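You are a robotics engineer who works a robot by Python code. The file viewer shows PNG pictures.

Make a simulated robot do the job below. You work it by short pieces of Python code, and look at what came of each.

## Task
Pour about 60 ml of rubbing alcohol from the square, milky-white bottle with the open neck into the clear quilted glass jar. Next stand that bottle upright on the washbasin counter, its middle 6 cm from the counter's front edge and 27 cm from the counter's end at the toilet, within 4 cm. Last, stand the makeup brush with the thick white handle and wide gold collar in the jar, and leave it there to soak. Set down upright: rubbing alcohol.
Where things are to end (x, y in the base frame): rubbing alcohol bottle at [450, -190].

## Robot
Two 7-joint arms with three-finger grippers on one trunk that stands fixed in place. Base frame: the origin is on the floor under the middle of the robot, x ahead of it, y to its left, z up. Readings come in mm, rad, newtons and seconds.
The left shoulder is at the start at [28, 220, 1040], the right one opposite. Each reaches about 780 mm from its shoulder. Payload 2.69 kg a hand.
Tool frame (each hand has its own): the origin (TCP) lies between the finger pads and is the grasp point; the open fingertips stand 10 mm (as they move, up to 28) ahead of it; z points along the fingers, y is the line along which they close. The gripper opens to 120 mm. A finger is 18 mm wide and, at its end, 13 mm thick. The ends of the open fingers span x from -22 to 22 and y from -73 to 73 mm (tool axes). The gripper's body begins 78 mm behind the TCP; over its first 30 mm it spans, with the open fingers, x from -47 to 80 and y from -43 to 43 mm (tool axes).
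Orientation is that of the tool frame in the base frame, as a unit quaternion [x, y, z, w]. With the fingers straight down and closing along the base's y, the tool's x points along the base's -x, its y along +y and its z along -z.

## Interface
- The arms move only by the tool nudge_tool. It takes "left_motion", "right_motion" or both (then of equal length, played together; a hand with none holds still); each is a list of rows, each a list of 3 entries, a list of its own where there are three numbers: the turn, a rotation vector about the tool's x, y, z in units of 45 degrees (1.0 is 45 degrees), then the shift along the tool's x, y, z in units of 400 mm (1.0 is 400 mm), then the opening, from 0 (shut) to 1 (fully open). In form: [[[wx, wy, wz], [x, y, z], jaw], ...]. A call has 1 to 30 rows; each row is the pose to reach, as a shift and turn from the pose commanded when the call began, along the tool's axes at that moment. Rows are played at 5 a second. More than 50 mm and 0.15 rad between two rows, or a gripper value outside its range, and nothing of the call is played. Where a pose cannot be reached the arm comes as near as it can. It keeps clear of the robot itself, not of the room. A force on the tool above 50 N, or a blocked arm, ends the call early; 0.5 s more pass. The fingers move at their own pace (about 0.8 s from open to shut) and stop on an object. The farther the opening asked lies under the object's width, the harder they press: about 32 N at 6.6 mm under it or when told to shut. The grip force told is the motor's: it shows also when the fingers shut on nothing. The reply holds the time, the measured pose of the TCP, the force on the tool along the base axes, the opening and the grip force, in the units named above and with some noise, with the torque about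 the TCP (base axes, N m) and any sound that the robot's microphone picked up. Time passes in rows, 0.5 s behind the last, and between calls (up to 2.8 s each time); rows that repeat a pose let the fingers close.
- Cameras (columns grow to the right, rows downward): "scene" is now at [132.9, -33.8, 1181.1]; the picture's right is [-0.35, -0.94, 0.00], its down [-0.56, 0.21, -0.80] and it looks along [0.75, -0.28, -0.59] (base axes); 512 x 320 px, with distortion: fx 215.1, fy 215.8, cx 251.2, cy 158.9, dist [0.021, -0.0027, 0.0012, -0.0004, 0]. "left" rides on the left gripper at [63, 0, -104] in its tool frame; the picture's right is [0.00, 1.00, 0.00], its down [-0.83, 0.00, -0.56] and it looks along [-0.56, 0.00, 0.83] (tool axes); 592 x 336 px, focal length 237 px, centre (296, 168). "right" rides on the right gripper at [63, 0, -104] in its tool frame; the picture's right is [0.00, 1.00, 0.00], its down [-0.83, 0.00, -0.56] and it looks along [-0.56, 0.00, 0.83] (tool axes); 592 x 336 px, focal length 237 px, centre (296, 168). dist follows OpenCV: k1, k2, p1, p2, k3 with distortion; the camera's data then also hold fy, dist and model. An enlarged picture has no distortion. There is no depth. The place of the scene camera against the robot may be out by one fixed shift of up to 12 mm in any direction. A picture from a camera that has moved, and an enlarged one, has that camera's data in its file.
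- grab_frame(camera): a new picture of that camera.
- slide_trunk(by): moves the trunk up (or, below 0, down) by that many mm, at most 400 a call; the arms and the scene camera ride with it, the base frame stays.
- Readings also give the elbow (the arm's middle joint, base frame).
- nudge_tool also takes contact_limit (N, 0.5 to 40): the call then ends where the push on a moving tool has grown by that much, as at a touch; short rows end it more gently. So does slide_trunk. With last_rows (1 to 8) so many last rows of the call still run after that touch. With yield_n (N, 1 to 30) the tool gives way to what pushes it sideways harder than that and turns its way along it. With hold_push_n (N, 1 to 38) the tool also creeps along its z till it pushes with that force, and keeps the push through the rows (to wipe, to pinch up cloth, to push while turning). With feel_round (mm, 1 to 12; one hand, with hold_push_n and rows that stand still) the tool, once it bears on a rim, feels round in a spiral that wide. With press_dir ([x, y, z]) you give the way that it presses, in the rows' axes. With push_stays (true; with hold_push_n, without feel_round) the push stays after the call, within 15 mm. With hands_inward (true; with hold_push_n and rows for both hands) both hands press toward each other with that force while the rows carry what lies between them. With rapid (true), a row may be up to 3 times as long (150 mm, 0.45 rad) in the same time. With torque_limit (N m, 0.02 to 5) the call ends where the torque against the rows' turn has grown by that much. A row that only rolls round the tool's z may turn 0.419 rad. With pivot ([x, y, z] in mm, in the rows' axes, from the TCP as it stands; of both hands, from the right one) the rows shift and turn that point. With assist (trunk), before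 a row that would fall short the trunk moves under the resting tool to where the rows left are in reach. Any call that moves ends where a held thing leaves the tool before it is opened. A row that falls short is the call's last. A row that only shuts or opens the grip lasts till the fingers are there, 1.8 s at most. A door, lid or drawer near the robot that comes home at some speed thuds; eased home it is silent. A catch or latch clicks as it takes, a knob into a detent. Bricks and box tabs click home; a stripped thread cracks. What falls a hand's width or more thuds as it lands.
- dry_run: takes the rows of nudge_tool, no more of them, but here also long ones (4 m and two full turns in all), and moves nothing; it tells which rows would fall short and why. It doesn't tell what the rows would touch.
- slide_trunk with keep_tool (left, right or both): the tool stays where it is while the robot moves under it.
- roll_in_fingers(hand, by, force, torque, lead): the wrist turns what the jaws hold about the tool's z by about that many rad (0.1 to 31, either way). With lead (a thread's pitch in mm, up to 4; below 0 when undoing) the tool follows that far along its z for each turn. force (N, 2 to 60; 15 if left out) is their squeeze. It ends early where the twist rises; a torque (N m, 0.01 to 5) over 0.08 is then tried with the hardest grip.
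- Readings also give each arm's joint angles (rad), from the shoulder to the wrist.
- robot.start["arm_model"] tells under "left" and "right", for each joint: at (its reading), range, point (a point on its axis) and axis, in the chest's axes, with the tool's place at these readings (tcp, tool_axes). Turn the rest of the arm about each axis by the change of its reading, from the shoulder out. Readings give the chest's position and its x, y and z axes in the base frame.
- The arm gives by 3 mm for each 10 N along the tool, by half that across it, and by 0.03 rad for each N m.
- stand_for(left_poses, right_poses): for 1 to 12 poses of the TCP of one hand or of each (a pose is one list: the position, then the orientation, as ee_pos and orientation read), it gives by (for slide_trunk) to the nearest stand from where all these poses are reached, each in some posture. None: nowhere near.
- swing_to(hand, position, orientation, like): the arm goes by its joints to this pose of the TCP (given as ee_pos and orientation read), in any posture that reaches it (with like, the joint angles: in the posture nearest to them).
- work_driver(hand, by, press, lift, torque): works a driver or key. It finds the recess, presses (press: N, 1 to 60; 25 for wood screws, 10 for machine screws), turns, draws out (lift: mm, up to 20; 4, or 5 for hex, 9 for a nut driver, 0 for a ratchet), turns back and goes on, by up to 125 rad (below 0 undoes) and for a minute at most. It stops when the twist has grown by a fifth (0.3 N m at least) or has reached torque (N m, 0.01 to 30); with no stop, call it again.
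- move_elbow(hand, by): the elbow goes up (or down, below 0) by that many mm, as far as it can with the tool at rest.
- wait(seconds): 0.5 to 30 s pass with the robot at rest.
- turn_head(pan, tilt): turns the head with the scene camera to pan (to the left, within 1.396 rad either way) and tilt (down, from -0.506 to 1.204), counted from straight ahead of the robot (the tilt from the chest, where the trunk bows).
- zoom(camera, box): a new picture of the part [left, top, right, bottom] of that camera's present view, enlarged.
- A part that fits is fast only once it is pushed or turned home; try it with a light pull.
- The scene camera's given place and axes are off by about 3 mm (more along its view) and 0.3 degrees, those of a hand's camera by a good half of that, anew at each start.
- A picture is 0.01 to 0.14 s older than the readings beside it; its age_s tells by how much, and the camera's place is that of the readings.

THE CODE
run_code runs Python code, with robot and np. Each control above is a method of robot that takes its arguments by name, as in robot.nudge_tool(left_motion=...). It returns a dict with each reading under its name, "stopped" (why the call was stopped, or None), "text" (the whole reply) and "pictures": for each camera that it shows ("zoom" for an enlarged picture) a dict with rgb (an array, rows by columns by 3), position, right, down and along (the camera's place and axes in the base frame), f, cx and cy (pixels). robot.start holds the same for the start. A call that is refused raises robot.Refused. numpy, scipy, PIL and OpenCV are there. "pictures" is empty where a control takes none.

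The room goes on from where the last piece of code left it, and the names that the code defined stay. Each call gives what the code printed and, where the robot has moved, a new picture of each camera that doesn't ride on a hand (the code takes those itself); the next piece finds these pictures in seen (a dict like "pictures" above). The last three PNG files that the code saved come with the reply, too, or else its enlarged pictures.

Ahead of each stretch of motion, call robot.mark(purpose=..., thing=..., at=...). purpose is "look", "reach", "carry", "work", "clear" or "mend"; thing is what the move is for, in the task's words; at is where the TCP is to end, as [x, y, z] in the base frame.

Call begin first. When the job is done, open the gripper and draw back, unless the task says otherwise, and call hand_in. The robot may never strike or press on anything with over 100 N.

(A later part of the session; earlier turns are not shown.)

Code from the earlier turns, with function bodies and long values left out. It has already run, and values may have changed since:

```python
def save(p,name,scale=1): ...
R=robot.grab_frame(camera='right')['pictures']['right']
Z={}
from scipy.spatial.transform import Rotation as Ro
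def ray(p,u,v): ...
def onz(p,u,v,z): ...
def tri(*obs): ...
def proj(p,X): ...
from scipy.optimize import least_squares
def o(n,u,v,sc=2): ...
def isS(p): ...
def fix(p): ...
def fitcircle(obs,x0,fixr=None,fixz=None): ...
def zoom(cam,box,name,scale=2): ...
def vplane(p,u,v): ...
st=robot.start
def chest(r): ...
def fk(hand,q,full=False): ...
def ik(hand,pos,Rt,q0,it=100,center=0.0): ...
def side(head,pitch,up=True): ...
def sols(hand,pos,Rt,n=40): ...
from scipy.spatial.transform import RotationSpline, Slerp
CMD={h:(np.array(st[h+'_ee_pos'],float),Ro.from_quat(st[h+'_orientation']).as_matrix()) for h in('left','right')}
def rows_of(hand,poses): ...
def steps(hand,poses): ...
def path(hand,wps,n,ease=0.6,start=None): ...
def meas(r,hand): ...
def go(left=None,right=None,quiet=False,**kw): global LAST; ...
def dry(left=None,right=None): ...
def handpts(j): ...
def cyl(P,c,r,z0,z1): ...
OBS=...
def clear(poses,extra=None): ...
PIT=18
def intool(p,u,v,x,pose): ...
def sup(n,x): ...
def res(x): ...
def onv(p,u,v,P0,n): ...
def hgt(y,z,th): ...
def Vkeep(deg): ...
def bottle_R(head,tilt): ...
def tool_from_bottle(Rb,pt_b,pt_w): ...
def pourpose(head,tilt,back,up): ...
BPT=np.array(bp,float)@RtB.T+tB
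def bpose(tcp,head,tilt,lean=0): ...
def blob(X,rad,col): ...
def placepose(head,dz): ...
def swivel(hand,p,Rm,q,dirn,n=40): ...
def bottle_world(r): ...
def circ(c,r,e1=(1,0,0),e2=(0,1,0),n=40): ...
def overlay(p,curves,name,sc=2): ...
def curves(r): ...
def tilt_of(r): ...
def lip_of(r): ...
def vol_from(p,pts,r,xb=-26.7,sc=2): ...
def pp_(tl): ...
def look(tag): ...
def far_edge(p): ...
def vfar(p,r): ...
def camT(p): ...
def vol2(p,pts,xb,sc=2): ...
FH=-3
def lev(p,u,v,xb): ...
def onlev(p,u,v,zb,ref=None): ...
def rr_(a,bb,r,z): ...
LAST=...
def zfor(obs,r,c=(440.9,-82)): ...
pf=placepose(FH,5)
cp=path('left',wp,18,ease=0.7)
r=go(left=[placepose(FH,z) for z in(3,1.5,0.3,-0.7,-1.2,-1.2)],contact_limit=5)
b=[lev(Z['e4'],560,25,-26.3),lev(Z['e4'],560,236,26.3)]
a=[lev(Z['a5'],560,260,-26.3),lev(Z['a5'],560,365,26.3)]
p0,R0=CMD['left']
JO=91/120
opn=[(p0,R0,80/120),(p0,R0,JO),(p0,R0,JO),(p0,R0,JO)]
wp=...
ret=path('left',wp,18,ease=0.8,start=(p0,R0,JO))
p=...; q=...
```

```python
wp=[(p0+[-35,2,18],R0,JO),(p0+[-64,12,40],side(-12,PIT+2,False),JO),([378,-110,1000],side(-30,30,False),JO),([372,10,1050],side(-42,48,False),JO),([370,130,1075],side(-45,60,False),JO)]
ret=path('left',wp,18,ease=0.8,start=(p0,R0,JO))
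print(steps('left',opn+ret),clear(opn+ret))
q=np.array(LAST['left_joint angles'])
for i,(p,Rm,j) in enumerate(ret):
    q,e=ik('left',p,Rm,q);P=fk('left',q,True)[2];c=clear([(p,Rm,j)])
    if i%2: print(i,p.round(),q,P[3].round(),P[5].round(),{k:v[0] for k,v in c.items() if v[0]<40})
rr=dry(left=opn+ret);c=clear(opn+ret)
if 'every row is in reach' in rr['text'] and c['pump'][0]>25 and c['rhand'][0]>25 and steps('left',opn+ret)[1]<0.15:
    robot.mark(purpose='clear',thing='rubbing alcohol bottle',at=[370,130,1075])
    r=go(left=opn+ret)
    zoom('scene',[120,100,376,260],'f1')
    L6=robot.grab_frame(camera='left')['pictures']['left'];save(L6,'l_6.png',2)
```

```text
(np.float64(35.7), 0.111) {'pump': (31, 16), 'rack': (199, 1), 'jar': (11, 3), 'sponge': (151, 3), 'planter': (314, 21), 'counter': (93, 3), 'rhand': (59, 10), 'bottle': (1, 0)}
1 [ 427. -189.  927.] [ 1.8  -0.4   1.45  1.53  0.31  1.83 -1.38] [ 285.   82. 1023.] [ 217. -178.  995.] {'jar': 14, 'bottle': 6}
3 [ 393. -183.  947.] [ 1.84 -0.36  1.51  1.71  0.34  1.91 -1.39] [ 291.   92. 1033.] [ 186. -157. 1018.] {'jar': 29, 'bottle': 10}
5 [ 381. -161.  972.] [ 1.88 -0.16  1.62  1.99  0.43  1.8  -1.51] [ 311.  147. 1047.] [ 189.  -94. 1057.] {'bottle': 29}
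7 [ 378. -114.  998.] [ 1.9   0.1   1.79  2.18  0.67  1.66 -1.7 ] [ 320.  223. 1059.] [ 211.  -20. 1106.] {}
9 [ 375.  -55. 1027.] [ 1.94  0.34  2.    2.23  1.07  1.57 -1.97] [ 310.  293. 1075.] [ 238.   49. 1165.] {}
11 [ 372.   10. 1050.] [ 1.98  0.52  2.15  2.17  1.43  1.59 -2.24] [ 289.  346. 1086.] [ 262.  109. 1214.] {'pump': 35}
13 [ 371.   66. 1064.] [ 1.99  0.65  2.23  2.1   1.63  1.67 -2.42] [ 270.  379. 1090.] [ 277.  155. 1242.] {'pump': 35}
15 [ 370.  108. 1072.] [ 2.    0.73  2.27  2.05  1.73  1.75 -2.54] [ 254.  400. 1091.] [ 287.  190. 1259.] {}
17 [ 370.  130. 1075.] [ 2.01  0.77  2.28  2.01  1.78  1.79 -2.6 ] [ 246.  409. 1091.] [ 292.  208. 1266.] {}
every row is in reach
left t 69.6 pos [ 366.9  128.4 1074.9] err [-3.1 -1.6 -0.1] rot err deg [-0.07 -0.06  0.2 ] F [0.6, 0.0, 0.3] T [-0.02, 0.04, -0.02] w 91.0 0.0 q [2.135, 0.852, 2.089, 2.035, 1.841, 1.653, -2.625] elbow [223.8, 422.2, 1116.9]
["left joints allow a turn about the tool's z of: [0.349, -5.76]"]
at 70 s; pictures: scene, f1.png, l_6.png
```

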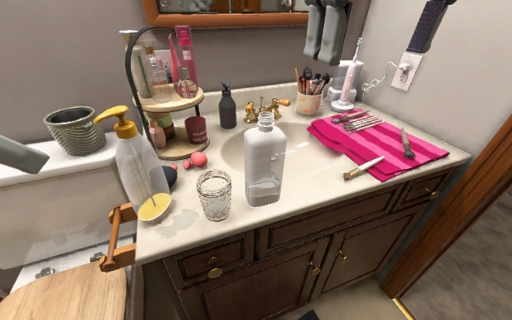

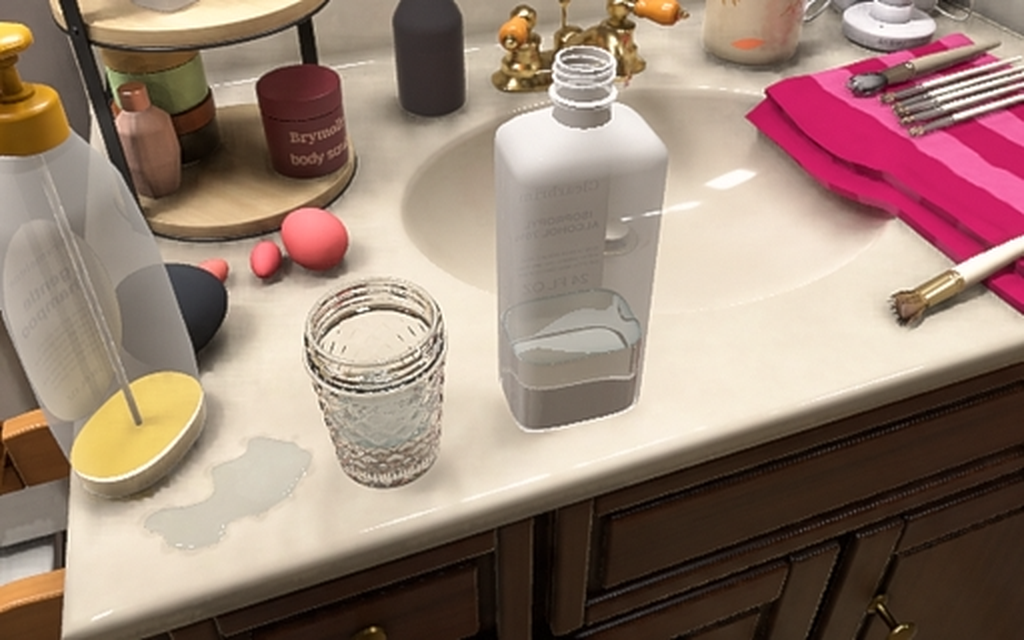

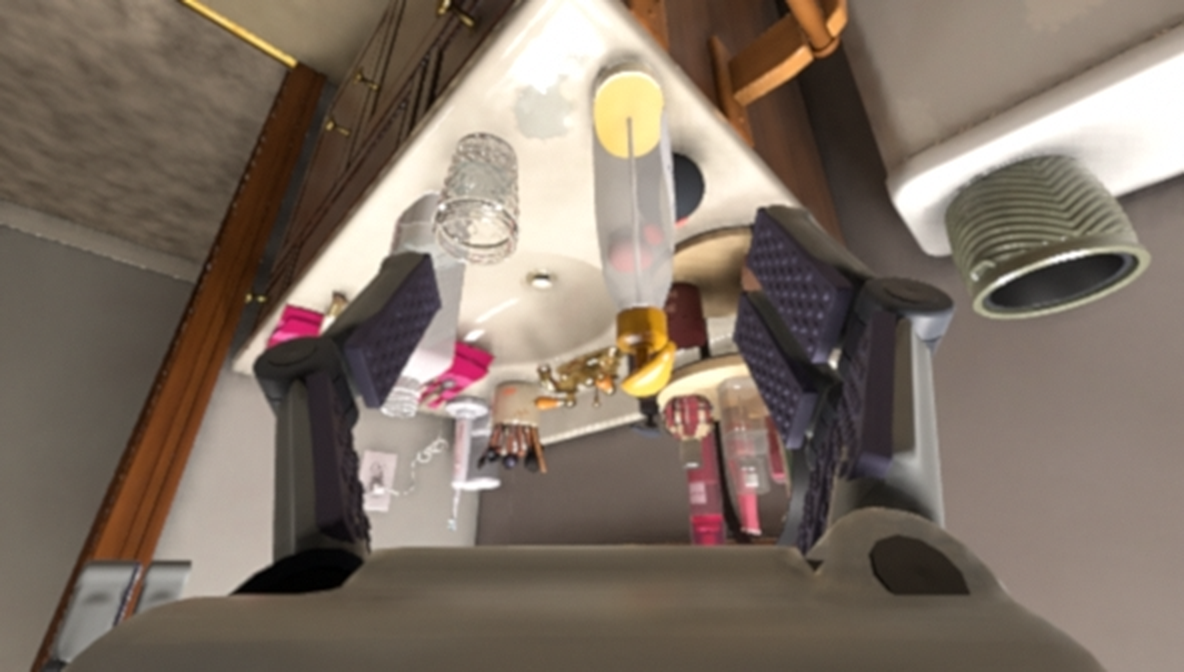

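```python
zoom('scene',[315,95,443,175],'g1')
TIP=np.array([463.2,-579,813.]);COL=np.array([442.3,-441.5,803.5]);d=(COL-TIP)/np.linalg.norm(COL-TIP);print(d)
def down(xdir):
    x=np.array(xdir,float);x/=np.linalg.norm(x);z=np.array([0,0,-1.]);z-=x*(z@x);z/=np.linalg.norm(z);return np.stack([x,np.cross(z,x),z],1)
def mind(P):
    return round(float(np.linalg.norm(P[5]-P[1])))
for up in(True,False):
    Rk=down(-d if up else d);G=TIP+40*d;tcp=G-22*Rk[:,2]
    a=path('right',[(tcp-90*Rk[:,2],Rk,0.35),(tcp,Rk,0.3)],16)
    for hd in(-10,10):
        Rj=side(hd,0,up);Gj=np.array([444,-82,932.])
        sl=Slerp([0,1],Ro.from_matrix([Rk,Rj]))
        b=path('right',[(tcp+[0,0,60],sl(0.03).as_matrix(),.1),([490,-400,1020],sl(0.35).as_matrix(),.1),([500,-220,1095],sl(0.72).as_matrix(),.1),(Gj-22*Rj[:,2]+[8,0,125],Rj,.1),(Gj-22*Rj[:,2],Rj,.1)],30,start=(tcp,Rk,.1))
        q=np.array(LAST['right_joint angles']);print('up',up,'hd',hd)
        for i,(p,Rm,j) in enumerate(a+b):
            q,e=ik('right',p,Rm,q);P=fk('right',q,True)[2]
            if i>=15 and i%3==0: print(i,p.round(),q,P[3].round(),P[5].round(),mind(P),round(e,3))
```

```text
[-0.15  0.99 -0.07]
up True hd -10
15 [ 457. -538.  832.] [ 2.22  1.02  0.93  0.96 -1.29 -1.4  -1.86] [ 195. -456. 1084.] [ 455. -523. 1052.] 524 0.0
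18 [ 457. -538.  876.] [ 2.33  1.03  0.93  0.99 -1.34 -1.47 -1.86] [ 186. -458. 1102.] [ 450. -518. 1096.] 520 0.0
21 [ 461. -524.  929.] [ 2.49  1.06  0.93  1.14 -1.43 -1.52 -1.8 ] [ 169. -463. 1122.] [ 437. -490. 1146.] 502 0.0
24 [ 479. -459.  985.] [ 2.65  1.05  0.95  1.49 -1.58 -1.5  -1.61] [ 156. -461. 1145.] [ 416. -398. 1187.] 451 0.0
27 [ 492. -379. 1033.] [ 2.74  0.97  0.98  1.8  -1.76 -1.47 -1.42] [ 158. -447. 1171.] [ 379. -296. 1202.] 394 0.0
30 [ 498. -296. 1077.] [ 2.78  0.81  1.02  1.98 -1.91 -1.48 -1.26] [ 171. -415. 1204.] [ 343. -206. 1206.] 356 0.0
33 [ 499. -210. 1095.] [ 2.77  0.61  1.03  2.13 -2.13 -1.5  -1.09] [ 194. -368. 1230.] [ 309. -130. 1172.] 323 0.0
36 [ 455. -111. 1078.] [ 2.73  0.3   1.04  2.32 -2.32 -1.72 -0.83] [ 224. -283. 1248.] [ 242.  -57. 1100.] 276 0.0
39 [ 428.  -78. 1047.] [ 2.66  0.11  0.98  2.41 -2.42 -1.89 -0.68] [ 244. -228. 1238.] [ 211.  -42. 1044.] 255 0.0
42 [423. -78. 986.] [ 2.53 -0.05  0.84  2.39 -2.45 -1.98 -0.47] [ 268. -185. 1205.] [206. -41. 984.] 258 0.0
45 [422. -78. 932.] [ 2.41 -0.19  0.71  2.33 -2.44 -2.   -0.3 ] [ 280. -146. 1169.] [205. -40. 932.] 275 0.0
up True hd 10
15 [ 457. -538.  832.] [ 2.22  1.02  0.93  0.96 -1.29 -1.4  -1.86] [ 195. -456. 1084.] [ 455. -523. 1052.] 524 0.0
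18 [ 457. -538.  879.] [ 2.34  1.04  0.94  1.   -1.34 -1.47 -1.86] [ 185. -459. 1102.] [ 448. -519. 1098.] 519 0.0
21 [ 462. -522.  933.] [ 2.51  1.08  0.94  1.17 -1.43 -1.51 -1.82] [ 164. -466. 1121.] [ 432. -491. 1149.] 498 0.0
24 [ 480. -454.  988.] [ 2.66  1.11  0.97  1.54 -1.59 -1.46 -1.66] [ 145. -470. 1138.] [ 402. -403. 1188.] 441 0.0
27 [ 492. -375. 1035.] [ 2.75  1.09  1.01  1.86 -1.78 -1.37 -1.53] [ 139. -466. 1153.] [ 359. -317. 1200.] 380 0.0
30 [ 498. -295. 1077.] [ 2.78  0.99  1.05  2.06 -1.95 -1.31 -1.41] [ 148. -450. 1175.] [ 323. -246. 1202.] 338 0.0
33 [ 500. -215. 1095.] [ 2.75  0.88  1.06  2.23 -2.25 -1.26 -1.27] [ 168. -428. 1191.] [ 294. -190. 1170.] 298 0.0
36 [ 459. -122. 1080.] [ 2.66  0.69  1.04  2.48 -2.67 -1.43 -1.06] [ 206. -386. 1203.] [ 240. -137. 1103.] 236 0.0
39 [ 429.  -86. 1051.] [ 2.9   0.23  0.65  2.51 -2.86 -1.51 -0.54] [ 194. -270. 1276.] [ 231. -118. 1056.] 228 0.154
42 [424. -86. 989.] [ 2.8  -0.18  0.44  2.51 -2.86 -1.69 -0.1 ] [ 217. -155. 1254.] [ 224. -116.  987.] 228 0.131
45 [422. -86. 932.] [ 2.56 -0.29  0.35  2.51 -2.86 -1.86 -0.02] [ 257. -128. 1197.] [ 205. -124.  932.] 228 0.0
up False hd -10
15 [ 457. -538.  832.] [ 2.28  0.99  0.78  0.95 -1.19 -1.35  1.26] [ 197. -452. 1094.] [ 455. -523. 1052.] 524 0.0
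18 [ 457. -538.  876.] [ 2.4   1.    0.77  0.99 -1.24 -1.42  1.27] [ 188. -454. 1113.] [ 450. -519. 1096.] 520 0.0
21 [ 461. -524.  929.] [ 2.58  1.02  0.76  1.14 -1.33 -1.46  1.33] [ 169. -458. 1136.] [ 437. -491. 1146.] 502 0.0
24 [ 479. -459.  985.] [ 2.76  1.    0.77  1.49 -1.5  -1.42  1.53] [ 152. -454. 1163.] [ 416. -398. 1187.] 451 0.0
27 [ 492. -379. 1033.] [ 2.86  0.91  0.79  1.79 -1.69 -1.37  1.74] [ 149. -438. 1193.] [ 379. -296. 1203.] 394 0.0
30 [ 498. -296. 1077.] [ 2.91  0.75  0.85  1.98 -1.85 -1.37  1.91] [ 159. -403. 1228.] [ 343. -206. 1206.] 356 0.0
33 [ 499. -210. 1095.] [ 2.89  0.55  0.88  2.12 -2.08 -1.39  2.11] [ 178. -352. 1254.] [ 309. -130. 1172.] 323 0.0
36 [ 455. -111. 1078.] [ 2.84  0.23  0.94  2.32 -2.26 -1.62  2.4 ] [ 203. -263. 1271.] [ 242.  -57. 1101.] 276 0.0
39 [ 428.  -78. 1047.] [ 2.76  0.03  0.91  2.41 -2.35 -1.8   2.56] [ 222. -207. 1259.] [ 211.  -42. 1045.] 255 0.0
42 [423. -78. 986.] [ 2.58 -0.1   0.81  2.39 -2.4  -1.92  2.73] [ 257. -171. 1216.] [206. -41. 984.] 258 0.0
45 [422. -78. 932.] [ 2.41 -0.19  0.71  2.33 -2.44 -2.    2.85] [ 280. -146. 1169.] [205. -40. 932.] 275 0.0
up False hd 10
15 [ 457. -538.  832.] [ 2.28  0.99  0.78  0.95 -1.19 -1.35  1.26] [ 197. -452. 1094.] [ 455. -523. 1052.] 524 0.0
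18 [ 457. -538.  879.] [ 2.41  1.    0.77  1.   -1.24 -1.42  1.26] [ 186. -455. 1113.] [ 448. -519. 1098.] 519 0.0
21 [ 462. -522.  933.] [ 2.6   1.04  0.77  1.17 -1.34 -1.44  1.31] [ 163. -461. 1135.] [ 432. -491. 1149.] 498 0.0
24 [ 480. -454.  988.] [ 2.78  1.06  0.79  1.54 -1.52 -1.38  1.48] [ 140. -464. 1155.] [ 402. -403. 1188.] 442 0.0
27 [ 492. -375. 1035.] [ 2.89  1.04  0.82  1.86 -1.72 -1.29  1.63] [ 131. -460. 1173.] [ 359. -317. 1201.] 380 0.0
30 [ 498. -295. 1077.] [ 2.92  0.94  0.88  2.06 -1.91 -1.22  1.77] [ 137. -441. 1197.] [ 323. -246. 1202.] 338 0.0
33 [ 500. -215. 1095.] [ 2.88  0.82  0.91  2.23 -2.23 -1.18  1.94] [ 155. -417. 1215.] [ 294. -190. 1171.] 298 0.0
36 [ 459. -122. 1080.] [ 2.78  0.63  0.92  2.48 -2.65 -1.38  2.19] [ 193. -372. 1228.] [ 240. -137. 1103.] 236 0.0
39 [ 429.  -86. 1051.] [ 2.95  0.16  0.6   2.51 -2.85 -1.48  2.69] [ 184. -251. 1286.] [ 231. -117. 1056.] 228 0.155
42 [424. -86. 989.] [ 2.78 -0.15  0.45  2.51 -2.86 -1.7   3.  ] [ 221. -164. 1253.] [ 224. -115.  987.] 228 0.129
45 [422. -86. 932.] [ 2.53 -0.2   0.41  2.51 -2.86 -1.88  3.  ] [ 267. -150. 1194.] [ 204. -119.  933.] 229 0.044
at 70 s; pictures: g1.png
```

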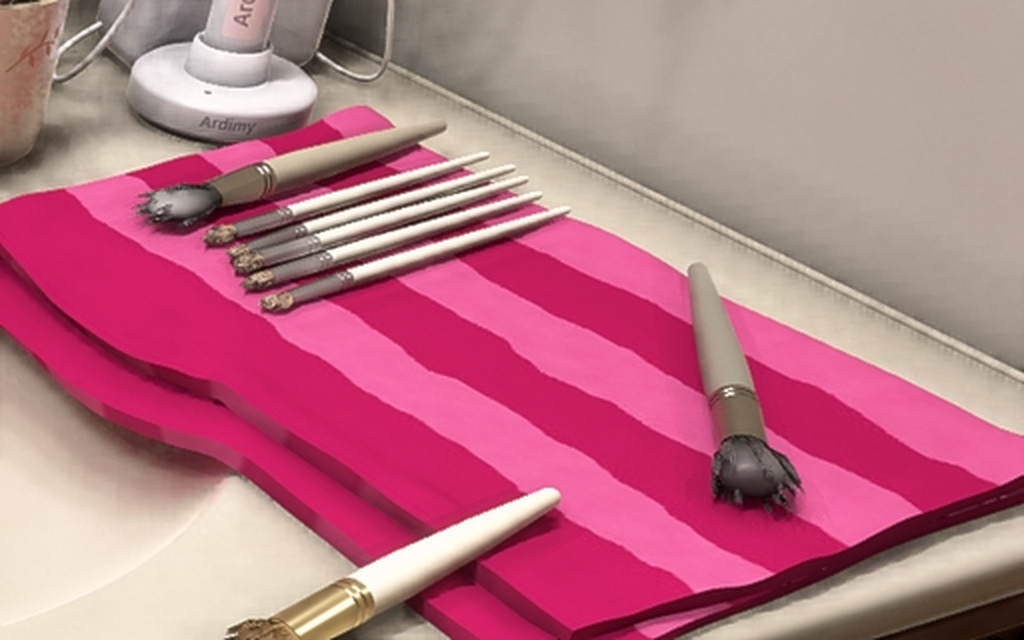

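```python
GT=35.;BL=167.;GZ=22.
Rk=down(-d);G=TIP+GT*d;tcp=G-GZ*Rk[:,2]
def brushpts(gz=GZ):
    P=[]
    for s_,rr in((0,5),(30,7),(60,8),(90,9),(120,9),(140,10),(155,16),(167,13)):
        for a in np.arange(6)*np.pi/3: P.append((GT-s_,rr*np.cos(a),gz+rr*np.sin(a)))
    return np.array(P)
BR=brushpts()
def jarpose(hd,lean,end_off,end_z):
    Rj=side(hd,lean,True);h=np.radians(hd);f_=np.array([np.cos(h),np.sin(h),0])
    E=np.array([443,-82,end_z])+end_off*f_
    return E-Rj@np.array([GT-BL,0,GZ]),Rj
a=path('right',[(tcp-100*Rk[:,2],Rk,0.35),(tcp,Rk,0.3)],16)
for hd in(-25,-15,-5):
    pj,Rj=jarpose(hd,14,0,912);pe,Re=jarpose(hd,18,-10,806)
    sl=Slerp([0,1],Ro.from_matrix([Rk,Rj]))
    b=path('right',[(tcp+[0,0,70],sl(0.03).as_matrix(),.1),([480,-400,1030],sl(0.3).as_matrix(),.1),([490,-230,1135],sl(0.62).as_matrix(),.1),(pj+[10,-5,55],sl(0.93).as_matrix(),.1),(pj,Rj,.1)],24,start=(tcp,Rk,.1))
    b+=path('right',[(pe,Re,.1)],6,start=(pj,Rj,.1))
    q=np.array(LAST['right_joint angles']);print('hd',hd,clear(b[3:24],BR))
    for i,(p,Rm,j) in enumerate(a+b):
        q,e=ik('right',p,Rm,q);P=fk('right',q,True)[2]
        if i>=27 and i%3==0: print(i,p.round(),q,P[3].round(),P[5].round(),mind(P),round(e,3))
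    dry(right=(a[1::2]+b[1::2]))
```

```text
hd -25 {'pump': (77, 17), 'rack': (169, 15), 'jar': (15, 20), 'sponge': (130, 20), 'planter': (353, 20), 'counter': (62, 0), 'rhand': (-54, 9), 'bottle': (8, 10)}
27 [ 485. -344. 1076.] [ 2.76  0.77  1.02  1.59 -1.55 -1.63 -1.44] [ 179. -405. 1208.] [ 399. -257. 1260.] 433 0.0
30 [ 490. -252. 1132.] [ 2.82  0.54  1.09  1.64 -1.59 -1.64 -1.37] [ 189. -349. 1248.] [ 368. -150. 1285.] 425 0.0
33 [ 480. -147. 1125.] [ 2.83  0.3   1.11  1.82 -1.73 -1.62 -1.16] [ 200. -282. 1269.] [ 317.  -42. 1231.] 389 0.0
36 [ 462.  -91. 1097.] [ 2.82  0.13  1.1   1.97 -1.85 -1.65 -0.99] [ 206. -233. 1272.] [ 276.    6. 1166.] 357 0.0
39 [ 453.  -86. 1045.] [ 2.75  0.05  1.02  2.11 -1.97 -1.68 -0.8 ] [ 223. -211. 1259.] [ 259.    4. 1099.] 326 0.0
42 [452. -86. 992.] [ 2.65 -0.    0.96  2.13 -2.01 -1.68 -0.67] [ 246. -196. 1235.] [ 260.    3. 1053.] 322 0.0
45 [452. -86. 938.] [ 2.53 -0.06  0.89  2.12 -2.07 -1.68 -0.56] [ 267. -181. 1205.] [ 262.    2. 1006.] 324 0.0
every row is in reach
hd -15 {'pump': (77, 17), 'rack': (166, 15), 'jar': (15, 20), 'sponge': (129, 20), 'planter': (350, 20), 'counter': (63, 0), 'rhand': (-64, 9), 'bottle': (8, 10)}
27 [ 485. -340. 1079.] [ 2.78  0.81  1.04  1.64 -1.56 -1.59 -1.48] [ 172. -414. 1205.] [ 387. -261. 1261.] 424 0.0
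30 [ 490. -246. 1133.] [ 2.84  0.61  1.11  1.72 -1.62 -1.57 -1.41] [ 181. -365. 1243.] [ 352. -160. 1282.] 409 0.0
33 [ 479. -143. 1125.] [ 2.84  0.39  1.13  1.93 -1.79 -1.53 -1.2 ] [ 193. -308. 1265.] [ 302.  -63. 1228.] 367 0.0
36 [ 462.  -89. 1098.] [ 2.83  0.25  1.11  2.09 -1.96 -1.55 -1.03] [ 202. -266. 1271.] [ 263.  -25. 1166.] 330 0.0
39 [ 453.  -85. 1045.] [ 2.76  0.17  1.02  2.24 -2.13 -1.6  -0.84] [ 221. -246. 1258.] [ 247.  -29. 1099.] 296 0.0
42 [453. -85. 992.] [ 2.64  0.11  0.96  2.26 -2.2  -1.62 -0.71] [ 247. -230. 1235.] [ 248.  -30. 1053.] 291 0.0
45 [453. -85. 938.] [ 2.52  0.05  0.88  2.25 -2.27 -1.65 -0.61] [ 270. -213. 1205.] [ 250.  -30. 1006.] 294 0.0
every row is in reach
hd -5 {'pump': (78, 17), 'rack': (165, 15), 'jar': (15, 20), 'sponge': (128, 20), 'planter': (348, 20), 'counter': (64, 0), 'rhand': (-73, 10), 'bottle': (7, 12)}
27 [ 485. -335. 1083.] [ 2.79  0.86  1.05  1.69 -1.57 -1.54 -1.53] [ 164. -423. 1200.] [ 376. -267. 1262.] 415 0.0
30 [ 490. -240. 1134.] [ 2.85  0.67  1.13  1.79 -1.65 -1.5  -1.46] [ 173. -382. 1236.] [ 338. -173. 1279.] 395 0.0
33 [ 479. -138. 1124.] [ 2.84  0.49  1.15  2.02 -1.86 -1.43 -1.26] [ 187. -335. 1258.] [ 290.  -87. 1225.] 347 0.0
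36 [ 463.  -87. 1098.] [ 2.82  0.38  1.12  2.19 -2.08 -1.44 -1.1 ] [ 199. -303. 1263.] [ 255.  -57. 1166.] 307 0.0
39 [ 454.  -83. 1045.] [ 2.74  0.32  1.02  2.35 -2.31 -1.51 -0.92] [ 221. -288. 1249.] [ 241.  -64. 1099.] 270 0.0
42 [453. -83. 992.] [ 2.62  0.26  0.95  2.37 -2.41 -1.56 -0.8 ] [ 248. -272. 1226.] [ 242.  -64. 1053.] 265 0.0
45 [453. -83. 938.] [ 2.49  0.2   0.87  2.35 -2.5  -1.6  -0.71] [ 274. -256. 1195.] [ 244.  -65. 1006.] 268 0.0
every row is in reach
at 70 s; pictures: scene
```

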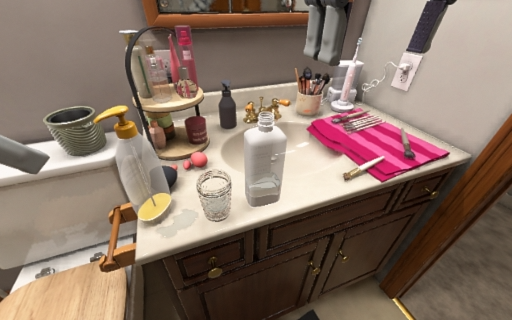

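```python
del OBS['rhand']
preb=tcp-70*Rk[:,2]
sl=Slerp([0,1],Ro.from_matrix([CMD['right'][1],Rk]))
ap=path('right',[([420,-470,1020],sl(0.75).as_matrix(),0.5),(preb,Rk,0.34)],18)
print(steps('right',ap),clear(ap));rr=dry(right=ap)
if 'every row is in reach' in rr['text'] and steps('right',ap)[1]<0.15:
    robot.mark(purpose='reach',thing='makeup brush',at=tcp.tolist())
    r=go(right=ap)
    R7=robot.grab_frame(camera='right')['pictures']['right'];save(R7,'r_7.png',2)
    zoom('scene',[330,125,426,185],'h1')
```

```text
(np.float64(29.3), 0.127) {'pump': (262, 0), 'rack': (349, 0), 'jar': (246, 0), 'sponge': (379, 0), 'planter': (549, 0), 'counter': (80, 17), 'bottle': (135, 2)}
every row is in reach
right t 74.4 pos [ 455.  -537.7  902.9] err [-2.01  0.58  0.5 ] rot err deg [-0.15 -0.04  0.04] F [0.3, 0.0, 0.0] T [0.01, -0.01, 0.02] w 40.4 0.0 q [2.363, 0.986, 0.922, 0.904, -1.295, -1.552, -1.892] elbow [195.0, -451.6, 1110.1]
["right joints allow a turn about the tool's z of: [4.887, -1.047]"]
at 74 s; pictures: scene, r_7.png, h1.png
```

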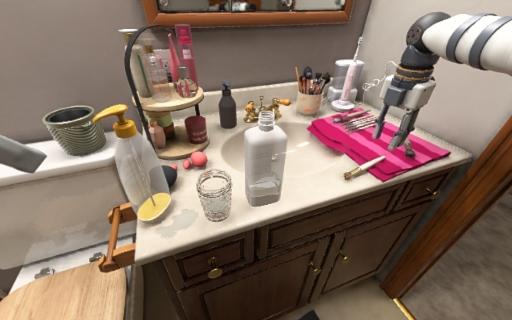

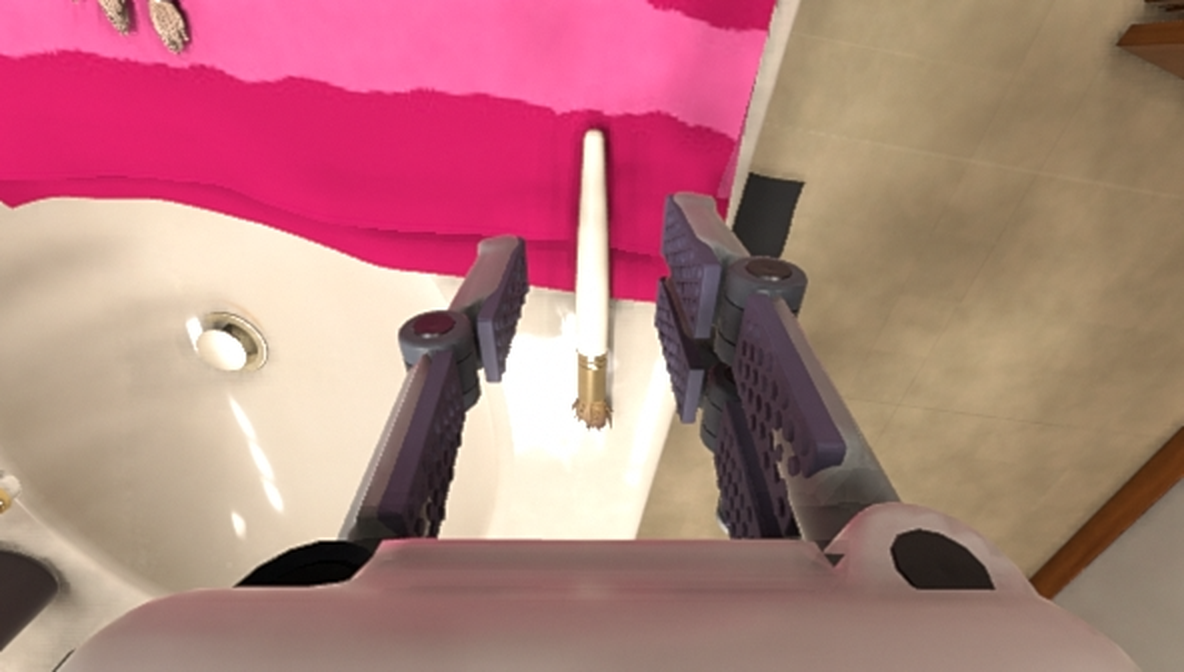

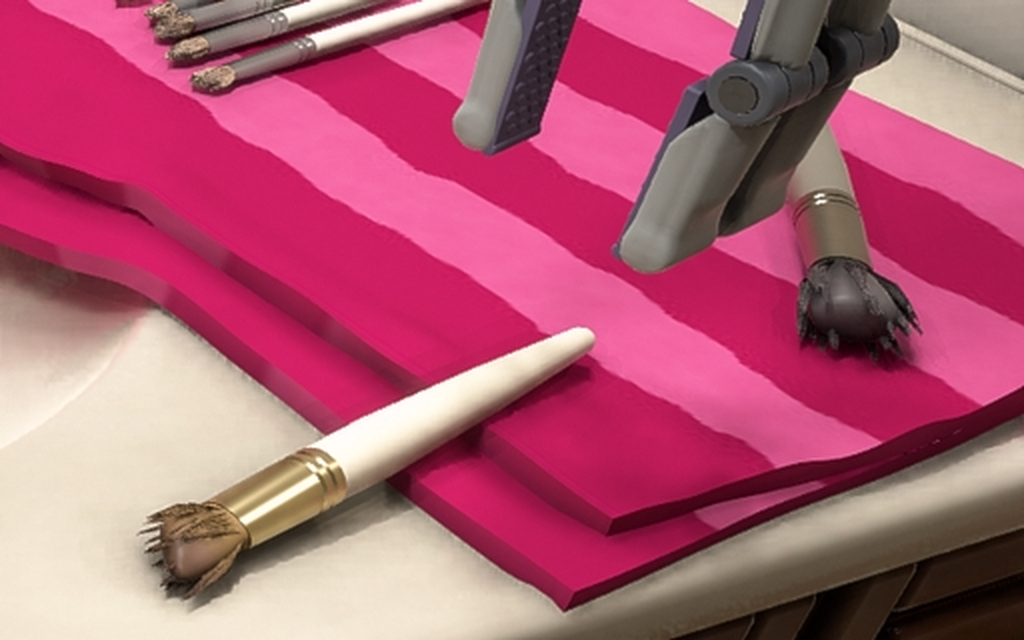

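```python
p=zoom('right',[160,55,440,220],'h2')
print('tip',tri((R7,594/2,137/2),o('h1',583,340),o('r2',165,469)))
print('collar',tri((R7,592.5/2,359/2),o('h1',322,479),o('r2',700,379)))
print('collar2',tri((R7,592.5/2,397/2),o('h1',226,527),o('r2',875,348)))
print('fingertip single',tri((R7,524/2,240/2),o('h1',540,131)), meas(r,'right')[0])
pr,Rr=meas(r,'right')
for nm,u,v,x in[('single in',522,238,9),('double in',668,196,22)]: print(nm,intool(R7,u/2,v/2,x,(pr,Rr)))
print('stripe corner',tri((R7,600/2,111/2),o('r2',135,395)))
print('towel corner',tri(o('h1',610,516),o('r2',332,168)),tri(o('h1',570,592),o('r2',460,85)))
print(R7['position'],Rr.T@(R7['position']-pr))
```

```text
tip (array([ 459.8, -570. ,  815.7]), [0.6, 1.4, 1.7])
collar (array([ 443.2, -468.3,  811.4]), [1.8, 2.4, 2.2])
collar2 (array([ 440. , -438.9,  805. ]), [0.4, 1.0, 1.1])
fingertip single (array([ 477.2, -544.8,  874.4]), [0.2, 0.2]) [ 455.  -537.7  902.9]
single in [  9.   -21.54  28.87]
double in [22.   20.78 28.1 ]
stripe corner (array([ 455.1, -579.8,  802.7]), [4.0, 4.0])
towel corner (array([ 407.1, -526.9,  807.2]), [0.8, 0.8]) (array([ 394.4, -503.9,  800.2]), [0.7, 0.7])
[ 464.3 -592.5 1012.1] [  63.18   -0.95 -104.98]
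at 74 s; pictures: h2.png
```

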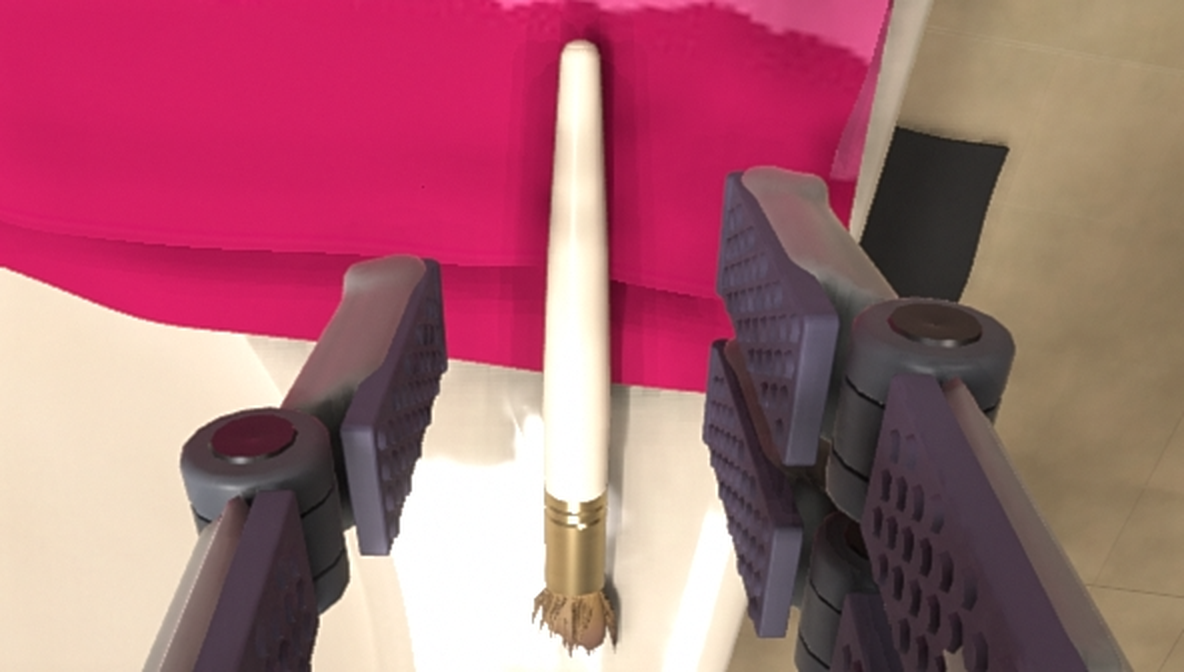

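```python
A_=onz(*o('h2',580,40),816);B_=onz(*o('h2',576,595),805.5);print(A_,B_)
d=(B_-A_)/np.linalg.norm(B_-A_);print(d)
Rk=down(-d);G=A_+36*d;print('G',G)
tcp=G-22.5*Rk[:,2];print(tcp)
ap=path('right',[(tcp-8*Rk[:,2],Rk,30/120)],6)
r=go(right=ap)
r=go(right=[(tcp-k*Rk[:,2],Rk,30/120) for k in(5,3,1.5,0,0)],contact_limit=2.5)
zoom('right',[160,55,440,220],'h3')
zoom('scene',[335,135,415,185],'h4')
```

```text
[ 460.25 -572.06  816.  ] [ 439.59 -435.47  805.5 ]
[-0.15  0.99 -0.08]
G [ 454.88 -536.57  813.27]
[ 454.62 -534.88  835.71]
right t 76.7 pos [ 454.3 -533.   844.3] err [-0.23  1.28  0.62] rot err deg [ 0.11  0.17 -0.01] F [0.1, 0.6, -0.5] T [0.0, 0.03, -0.02] w 29.1 0.0 q [2.227, 1.035, 0.96, 0.995, -1.328, -1.426, -1.831] elbow [190.4, -459.1, 1089.4]
["right joints allow a turn about the tool's z of: [4.887, -1.047]"]
right t 77.8 pos [ 454.  -534.3  837. ] err [-0.62  0.58  1.29] rot err deg [ 0.11  0.17 -0.01] F [0.1, -0.8, 0.5] T [-0.02, 0.01, -0.02] w 29.7 0.0 q [2.211, 1.035, 0.955, 0.995, -1.325, -1.407, -1.833] elbow [189.3, -456.8, 1086.9]
["right joints allow a turn about the tool's z of: [4.887, -1.047]"]
at 78 s; pictures: scene, h3.png, h4.png
```

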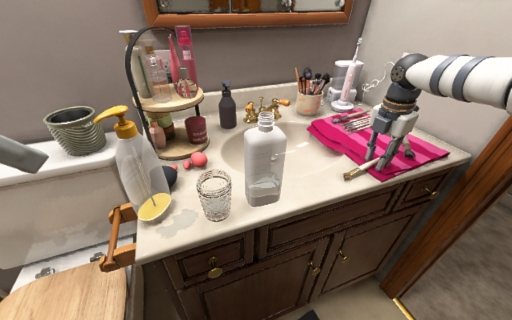

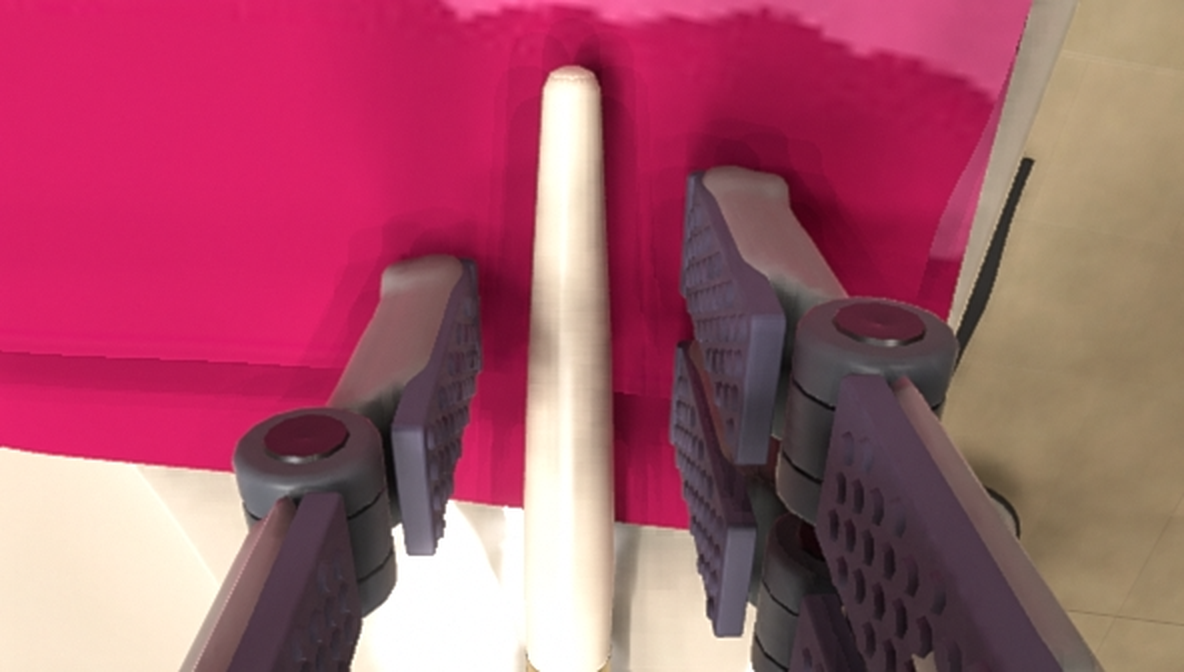

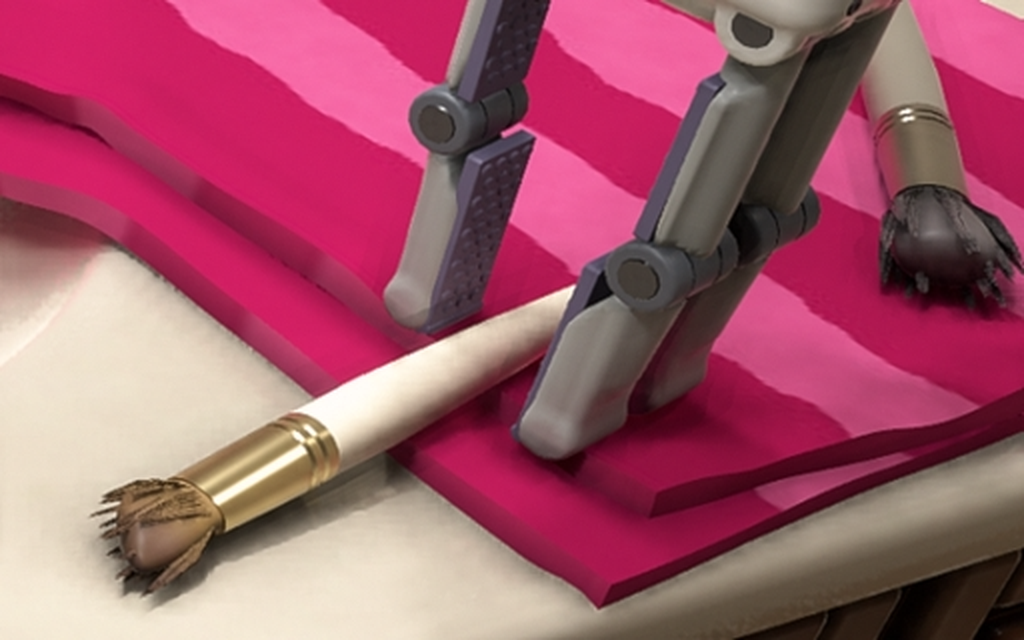

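```python
T_=tri(o('h2',580,48),o('h3',572,80),o('z3',703,277),o('h1',583,340));print(T_, Rk.T@(T_[0]-tcp))
t2=tcp-1.0*Rk[:,1]
r=go(right=[(t2,Rk,18/120),(t2,Rk,8/120),(t2,Rk,0.0),(t2,Rk,0.0)])
zoom('right',[160,55,440,220],'h5')
if 8<r['right_gripper_width']<18:
    robot.mark(purpose='carry',thing='makeup brush',at=jarpose(-15,18,-10,806)[0].tolist())
    r=go(right=path('right',[(t2+[0,0,55],Rk,0.0)],5))
    R8=robot.grab_frame(camera='right')['pictures']['right'];save(R8,'r_8.png',2)
    zoom('scene',[325,115,437,185],'h6')
```

```text
(array([ 460.1, -570.3,  814.4]), [0.2, 0.4, 0.5, 0.4]) [34.12 -0.12 23.96]
right t 80.6 pos [ 454.1 -533.8  836.4] err [-1.51  0.93  0.69] rot err deg [ 0.18  0.26 -0.01] F [-0.3, -1.0, 0.4] T [0.0, 0.02, 0.02] w 12.0 27.9 q [2.208, 1.03, 0.955, 0.984, -1.321, -1.407, -1.836] elbow [188.4, -456.6, 1085.9]
["right joints allow a turn about the tool's z of: [4.887, -1.047]"]
right t 82.1 pos [ 454.5 -535.1  891.9] err [-1.11 -0.37  1.19] rot err deg [ 0.18  0.26 -0.01] F [0.2, -0.7, -0.4] T [-0.07, -0.02, 0.02] w 12.0 27.3 q [2.323, 1.002, 0.944, 0.939, -1.314, -1.529, -1.866] elbow [193.2, -453.2, 1108.2]
["right joints allow a turn about the tool's z of: [4.887, -1.047]"]
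at 82 s; pictures: scene, h5.png, r_8.png, h6.png
```

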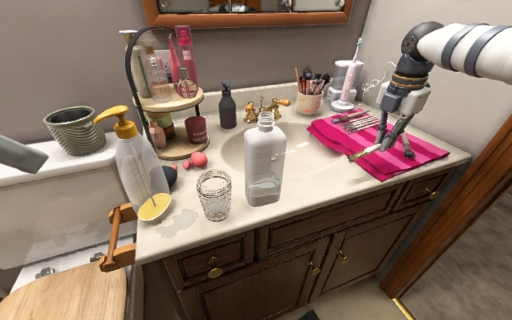

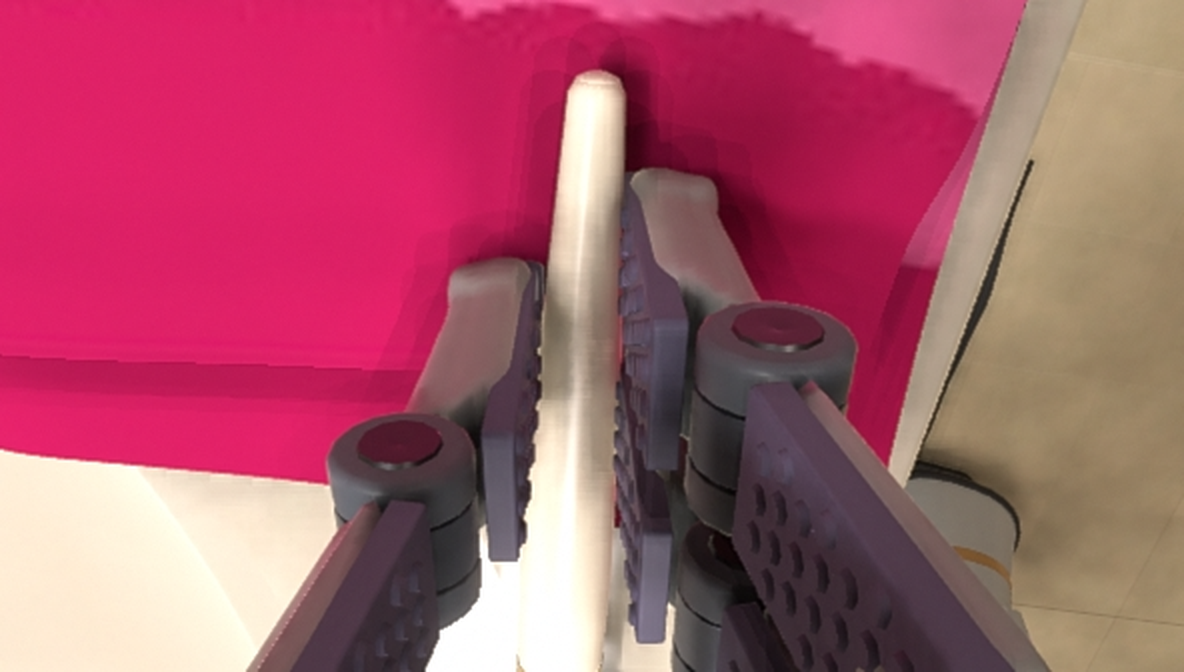

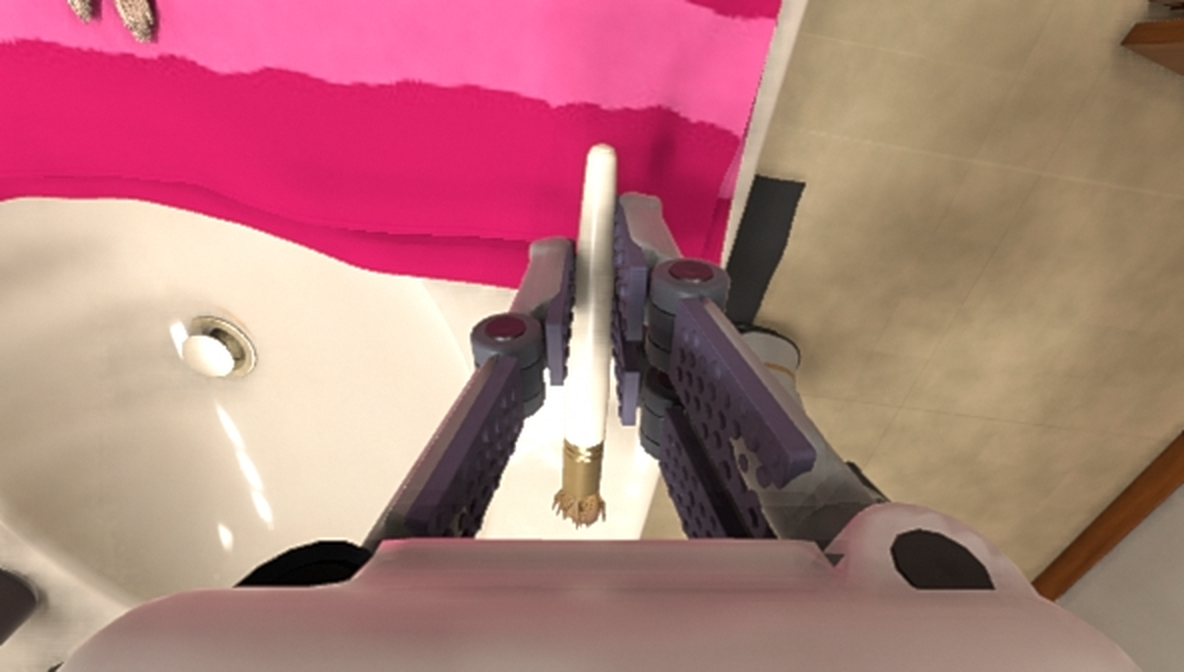

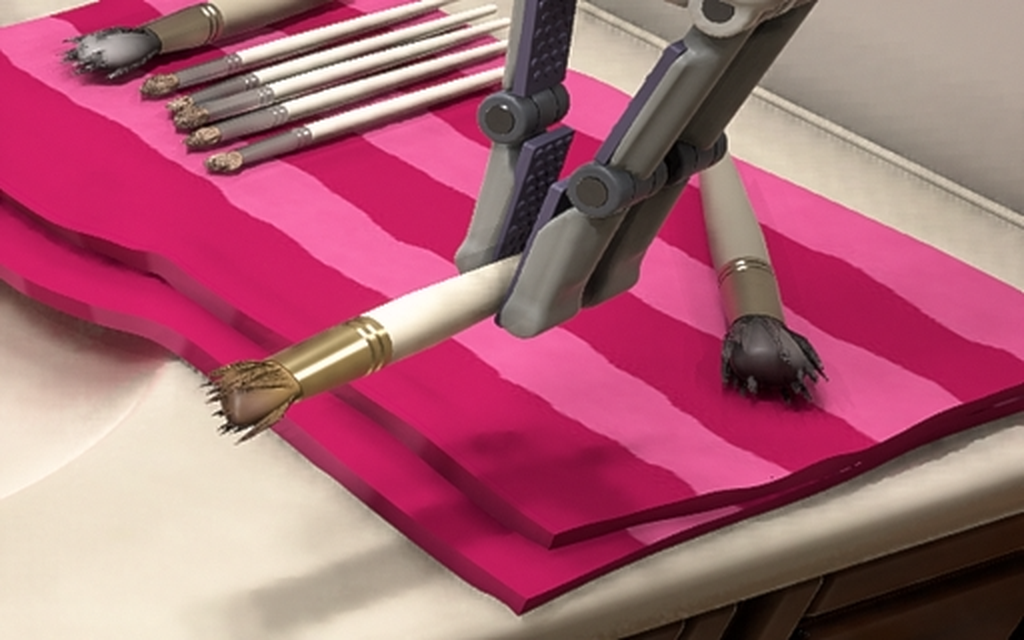

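```python
zoom('right',[230,205,350,273],'h7')
cC,RC=camT(R);p00,R00=meas(st,'right');tRC=RC.T@(p00-cC);RRC=RC.T@R00
def toolfromcam(p):
    c,Rc=camT(p);return c+Rc@tRC,Rc@RRC
pt,Rt=toolfromcam(R8);print(pt)
for nm,ob in(('collar',[(R8,584/2,447/2),o('h6',375,343)]),('collar2',[(R8,581/2,493/2),o('h6',284,379)]),('end',[(R8,580/2,516/2),o('h6',228,405)])):
    X,e=tri(*ob);print(nm,X,e,Rt.T@(X-pt))
```

```text
[ 454.11 -533.62  890.98]
collar [ 444.3 -467.3  866.9] [1.9, 1.9] [-68.63  -0.43  19.08]
collar2 [ 442.3 -437.3  862.6] [0.6, 0.6] [-98.83  -2.99  21.15]
end [ 440.7 -418.9  859.2] [0.0, 0.0] [-117.46   -4.2    23.17]
at 82 s; pictures: h7.png
```

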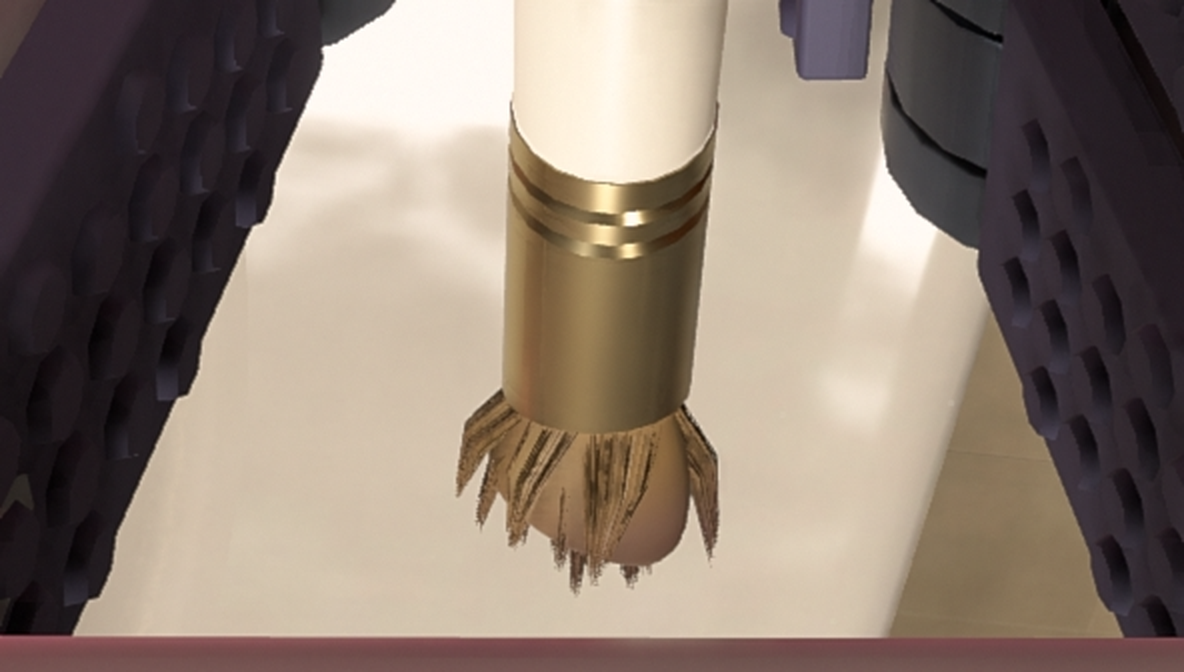

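```python
END=np.array([-121,-4.5,23.]);TP=np.array([37,2,23.5])
def brushpts():
    P=[]
    for s_,rr in((0,5),(.2,7),(.4,8),(.55,9),(.7,9),(.85,9),(.93,14),(1,14)):
        c=TP+(END-TP)*s_
        for a in np.arange(8)*np.pi/4: P.append(c+[0,rr*np.cos(a),rr*np.sin(a)])
    return np.array(P)
BR=brushpts();JH=-15
def jarpose(hd,lean,end_off,end_z,c=(443,-82)):
    Rj=side(hd,lean,True);h=np.radians(hd);f_=np.array([np.cos(h),np.sin(h),0])
    E=np.array([c[0],c[1],end_z])+end_off*f_
    return E-Rj@END,Rj,0.0
pj,Rj,_=jarpose(JH,13,1,915)
sl=Slerp([0,1],Ro.from_matrix([Rk,Rj]))
b=path('right',[([468,-455,1005],sl(0.14).as_matrix(),0),([486,-320,1120],sl(0.42).as_matrix(),0),([490,-195,1165],sl(0.68).as_matrix(),0),(pj+[12,-4,70],sl(0.94).as_matrix(),0),(pj,Rj,0)],25,ease=0.75)
pl_,Rl_=CMD['left'];LH=handpts(0.76)@Rl_.T+pl_
OBS['lhand']=lambda P:np.linalg.norm(P[:,None]-LH[None],axis=2).min(1)
c=clear(b,BR);print(steps('right',b),c);rr=dry(right=b+[jarpose(JH,16,-9,806)])
if 'every row is in reach' in rr['text'] and c['bottle'][0]>22 and steps('right',b)[1]<0.15 and steps('right',b)[0]<50 and c['lhand'][0]>35:
    robot.mark(purpose='carry',thing='makeup brush',at=jarpose(JH,16,-9,808)[0].tolist())
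    r=go(right=b)
    R9=robot.grab_frame(camera='right')['pictures']['right'];save(R9,'r_9.png',2)
    zoom('left',[150,50,370,175],'k1')
```

```text
(np.float64(37.9), 0.124) {'pump': (79, 20), 'rack': (172, 18), 'jar': (18, 24), 'sponge': (128, 24), 'planter': (356, 21), 'counter': (56, 0), 'bottle': (37, 12), 'lhand': (76, 24)}
every row is in reach
right t 87.5 pos [ 446.6  -88.4 1040.1] err [-0.85 -0.55  2.03] rot err deg [0.14 0.17 0.26] F [0.0, 0.6, 0.1] T [-0.01, 0.01, 0.0] w 12.0 28.2 q [2.649, 0.215, 1.091, 2.274, -2.199, -1.726, -0.855] elbow [243.0, -258.6, 1236.4]
["right joints allow a turn about the tool's z of: [4.014, -2.269]"]
at 88 s; pictures: scene, r_9.png, k1.png
```

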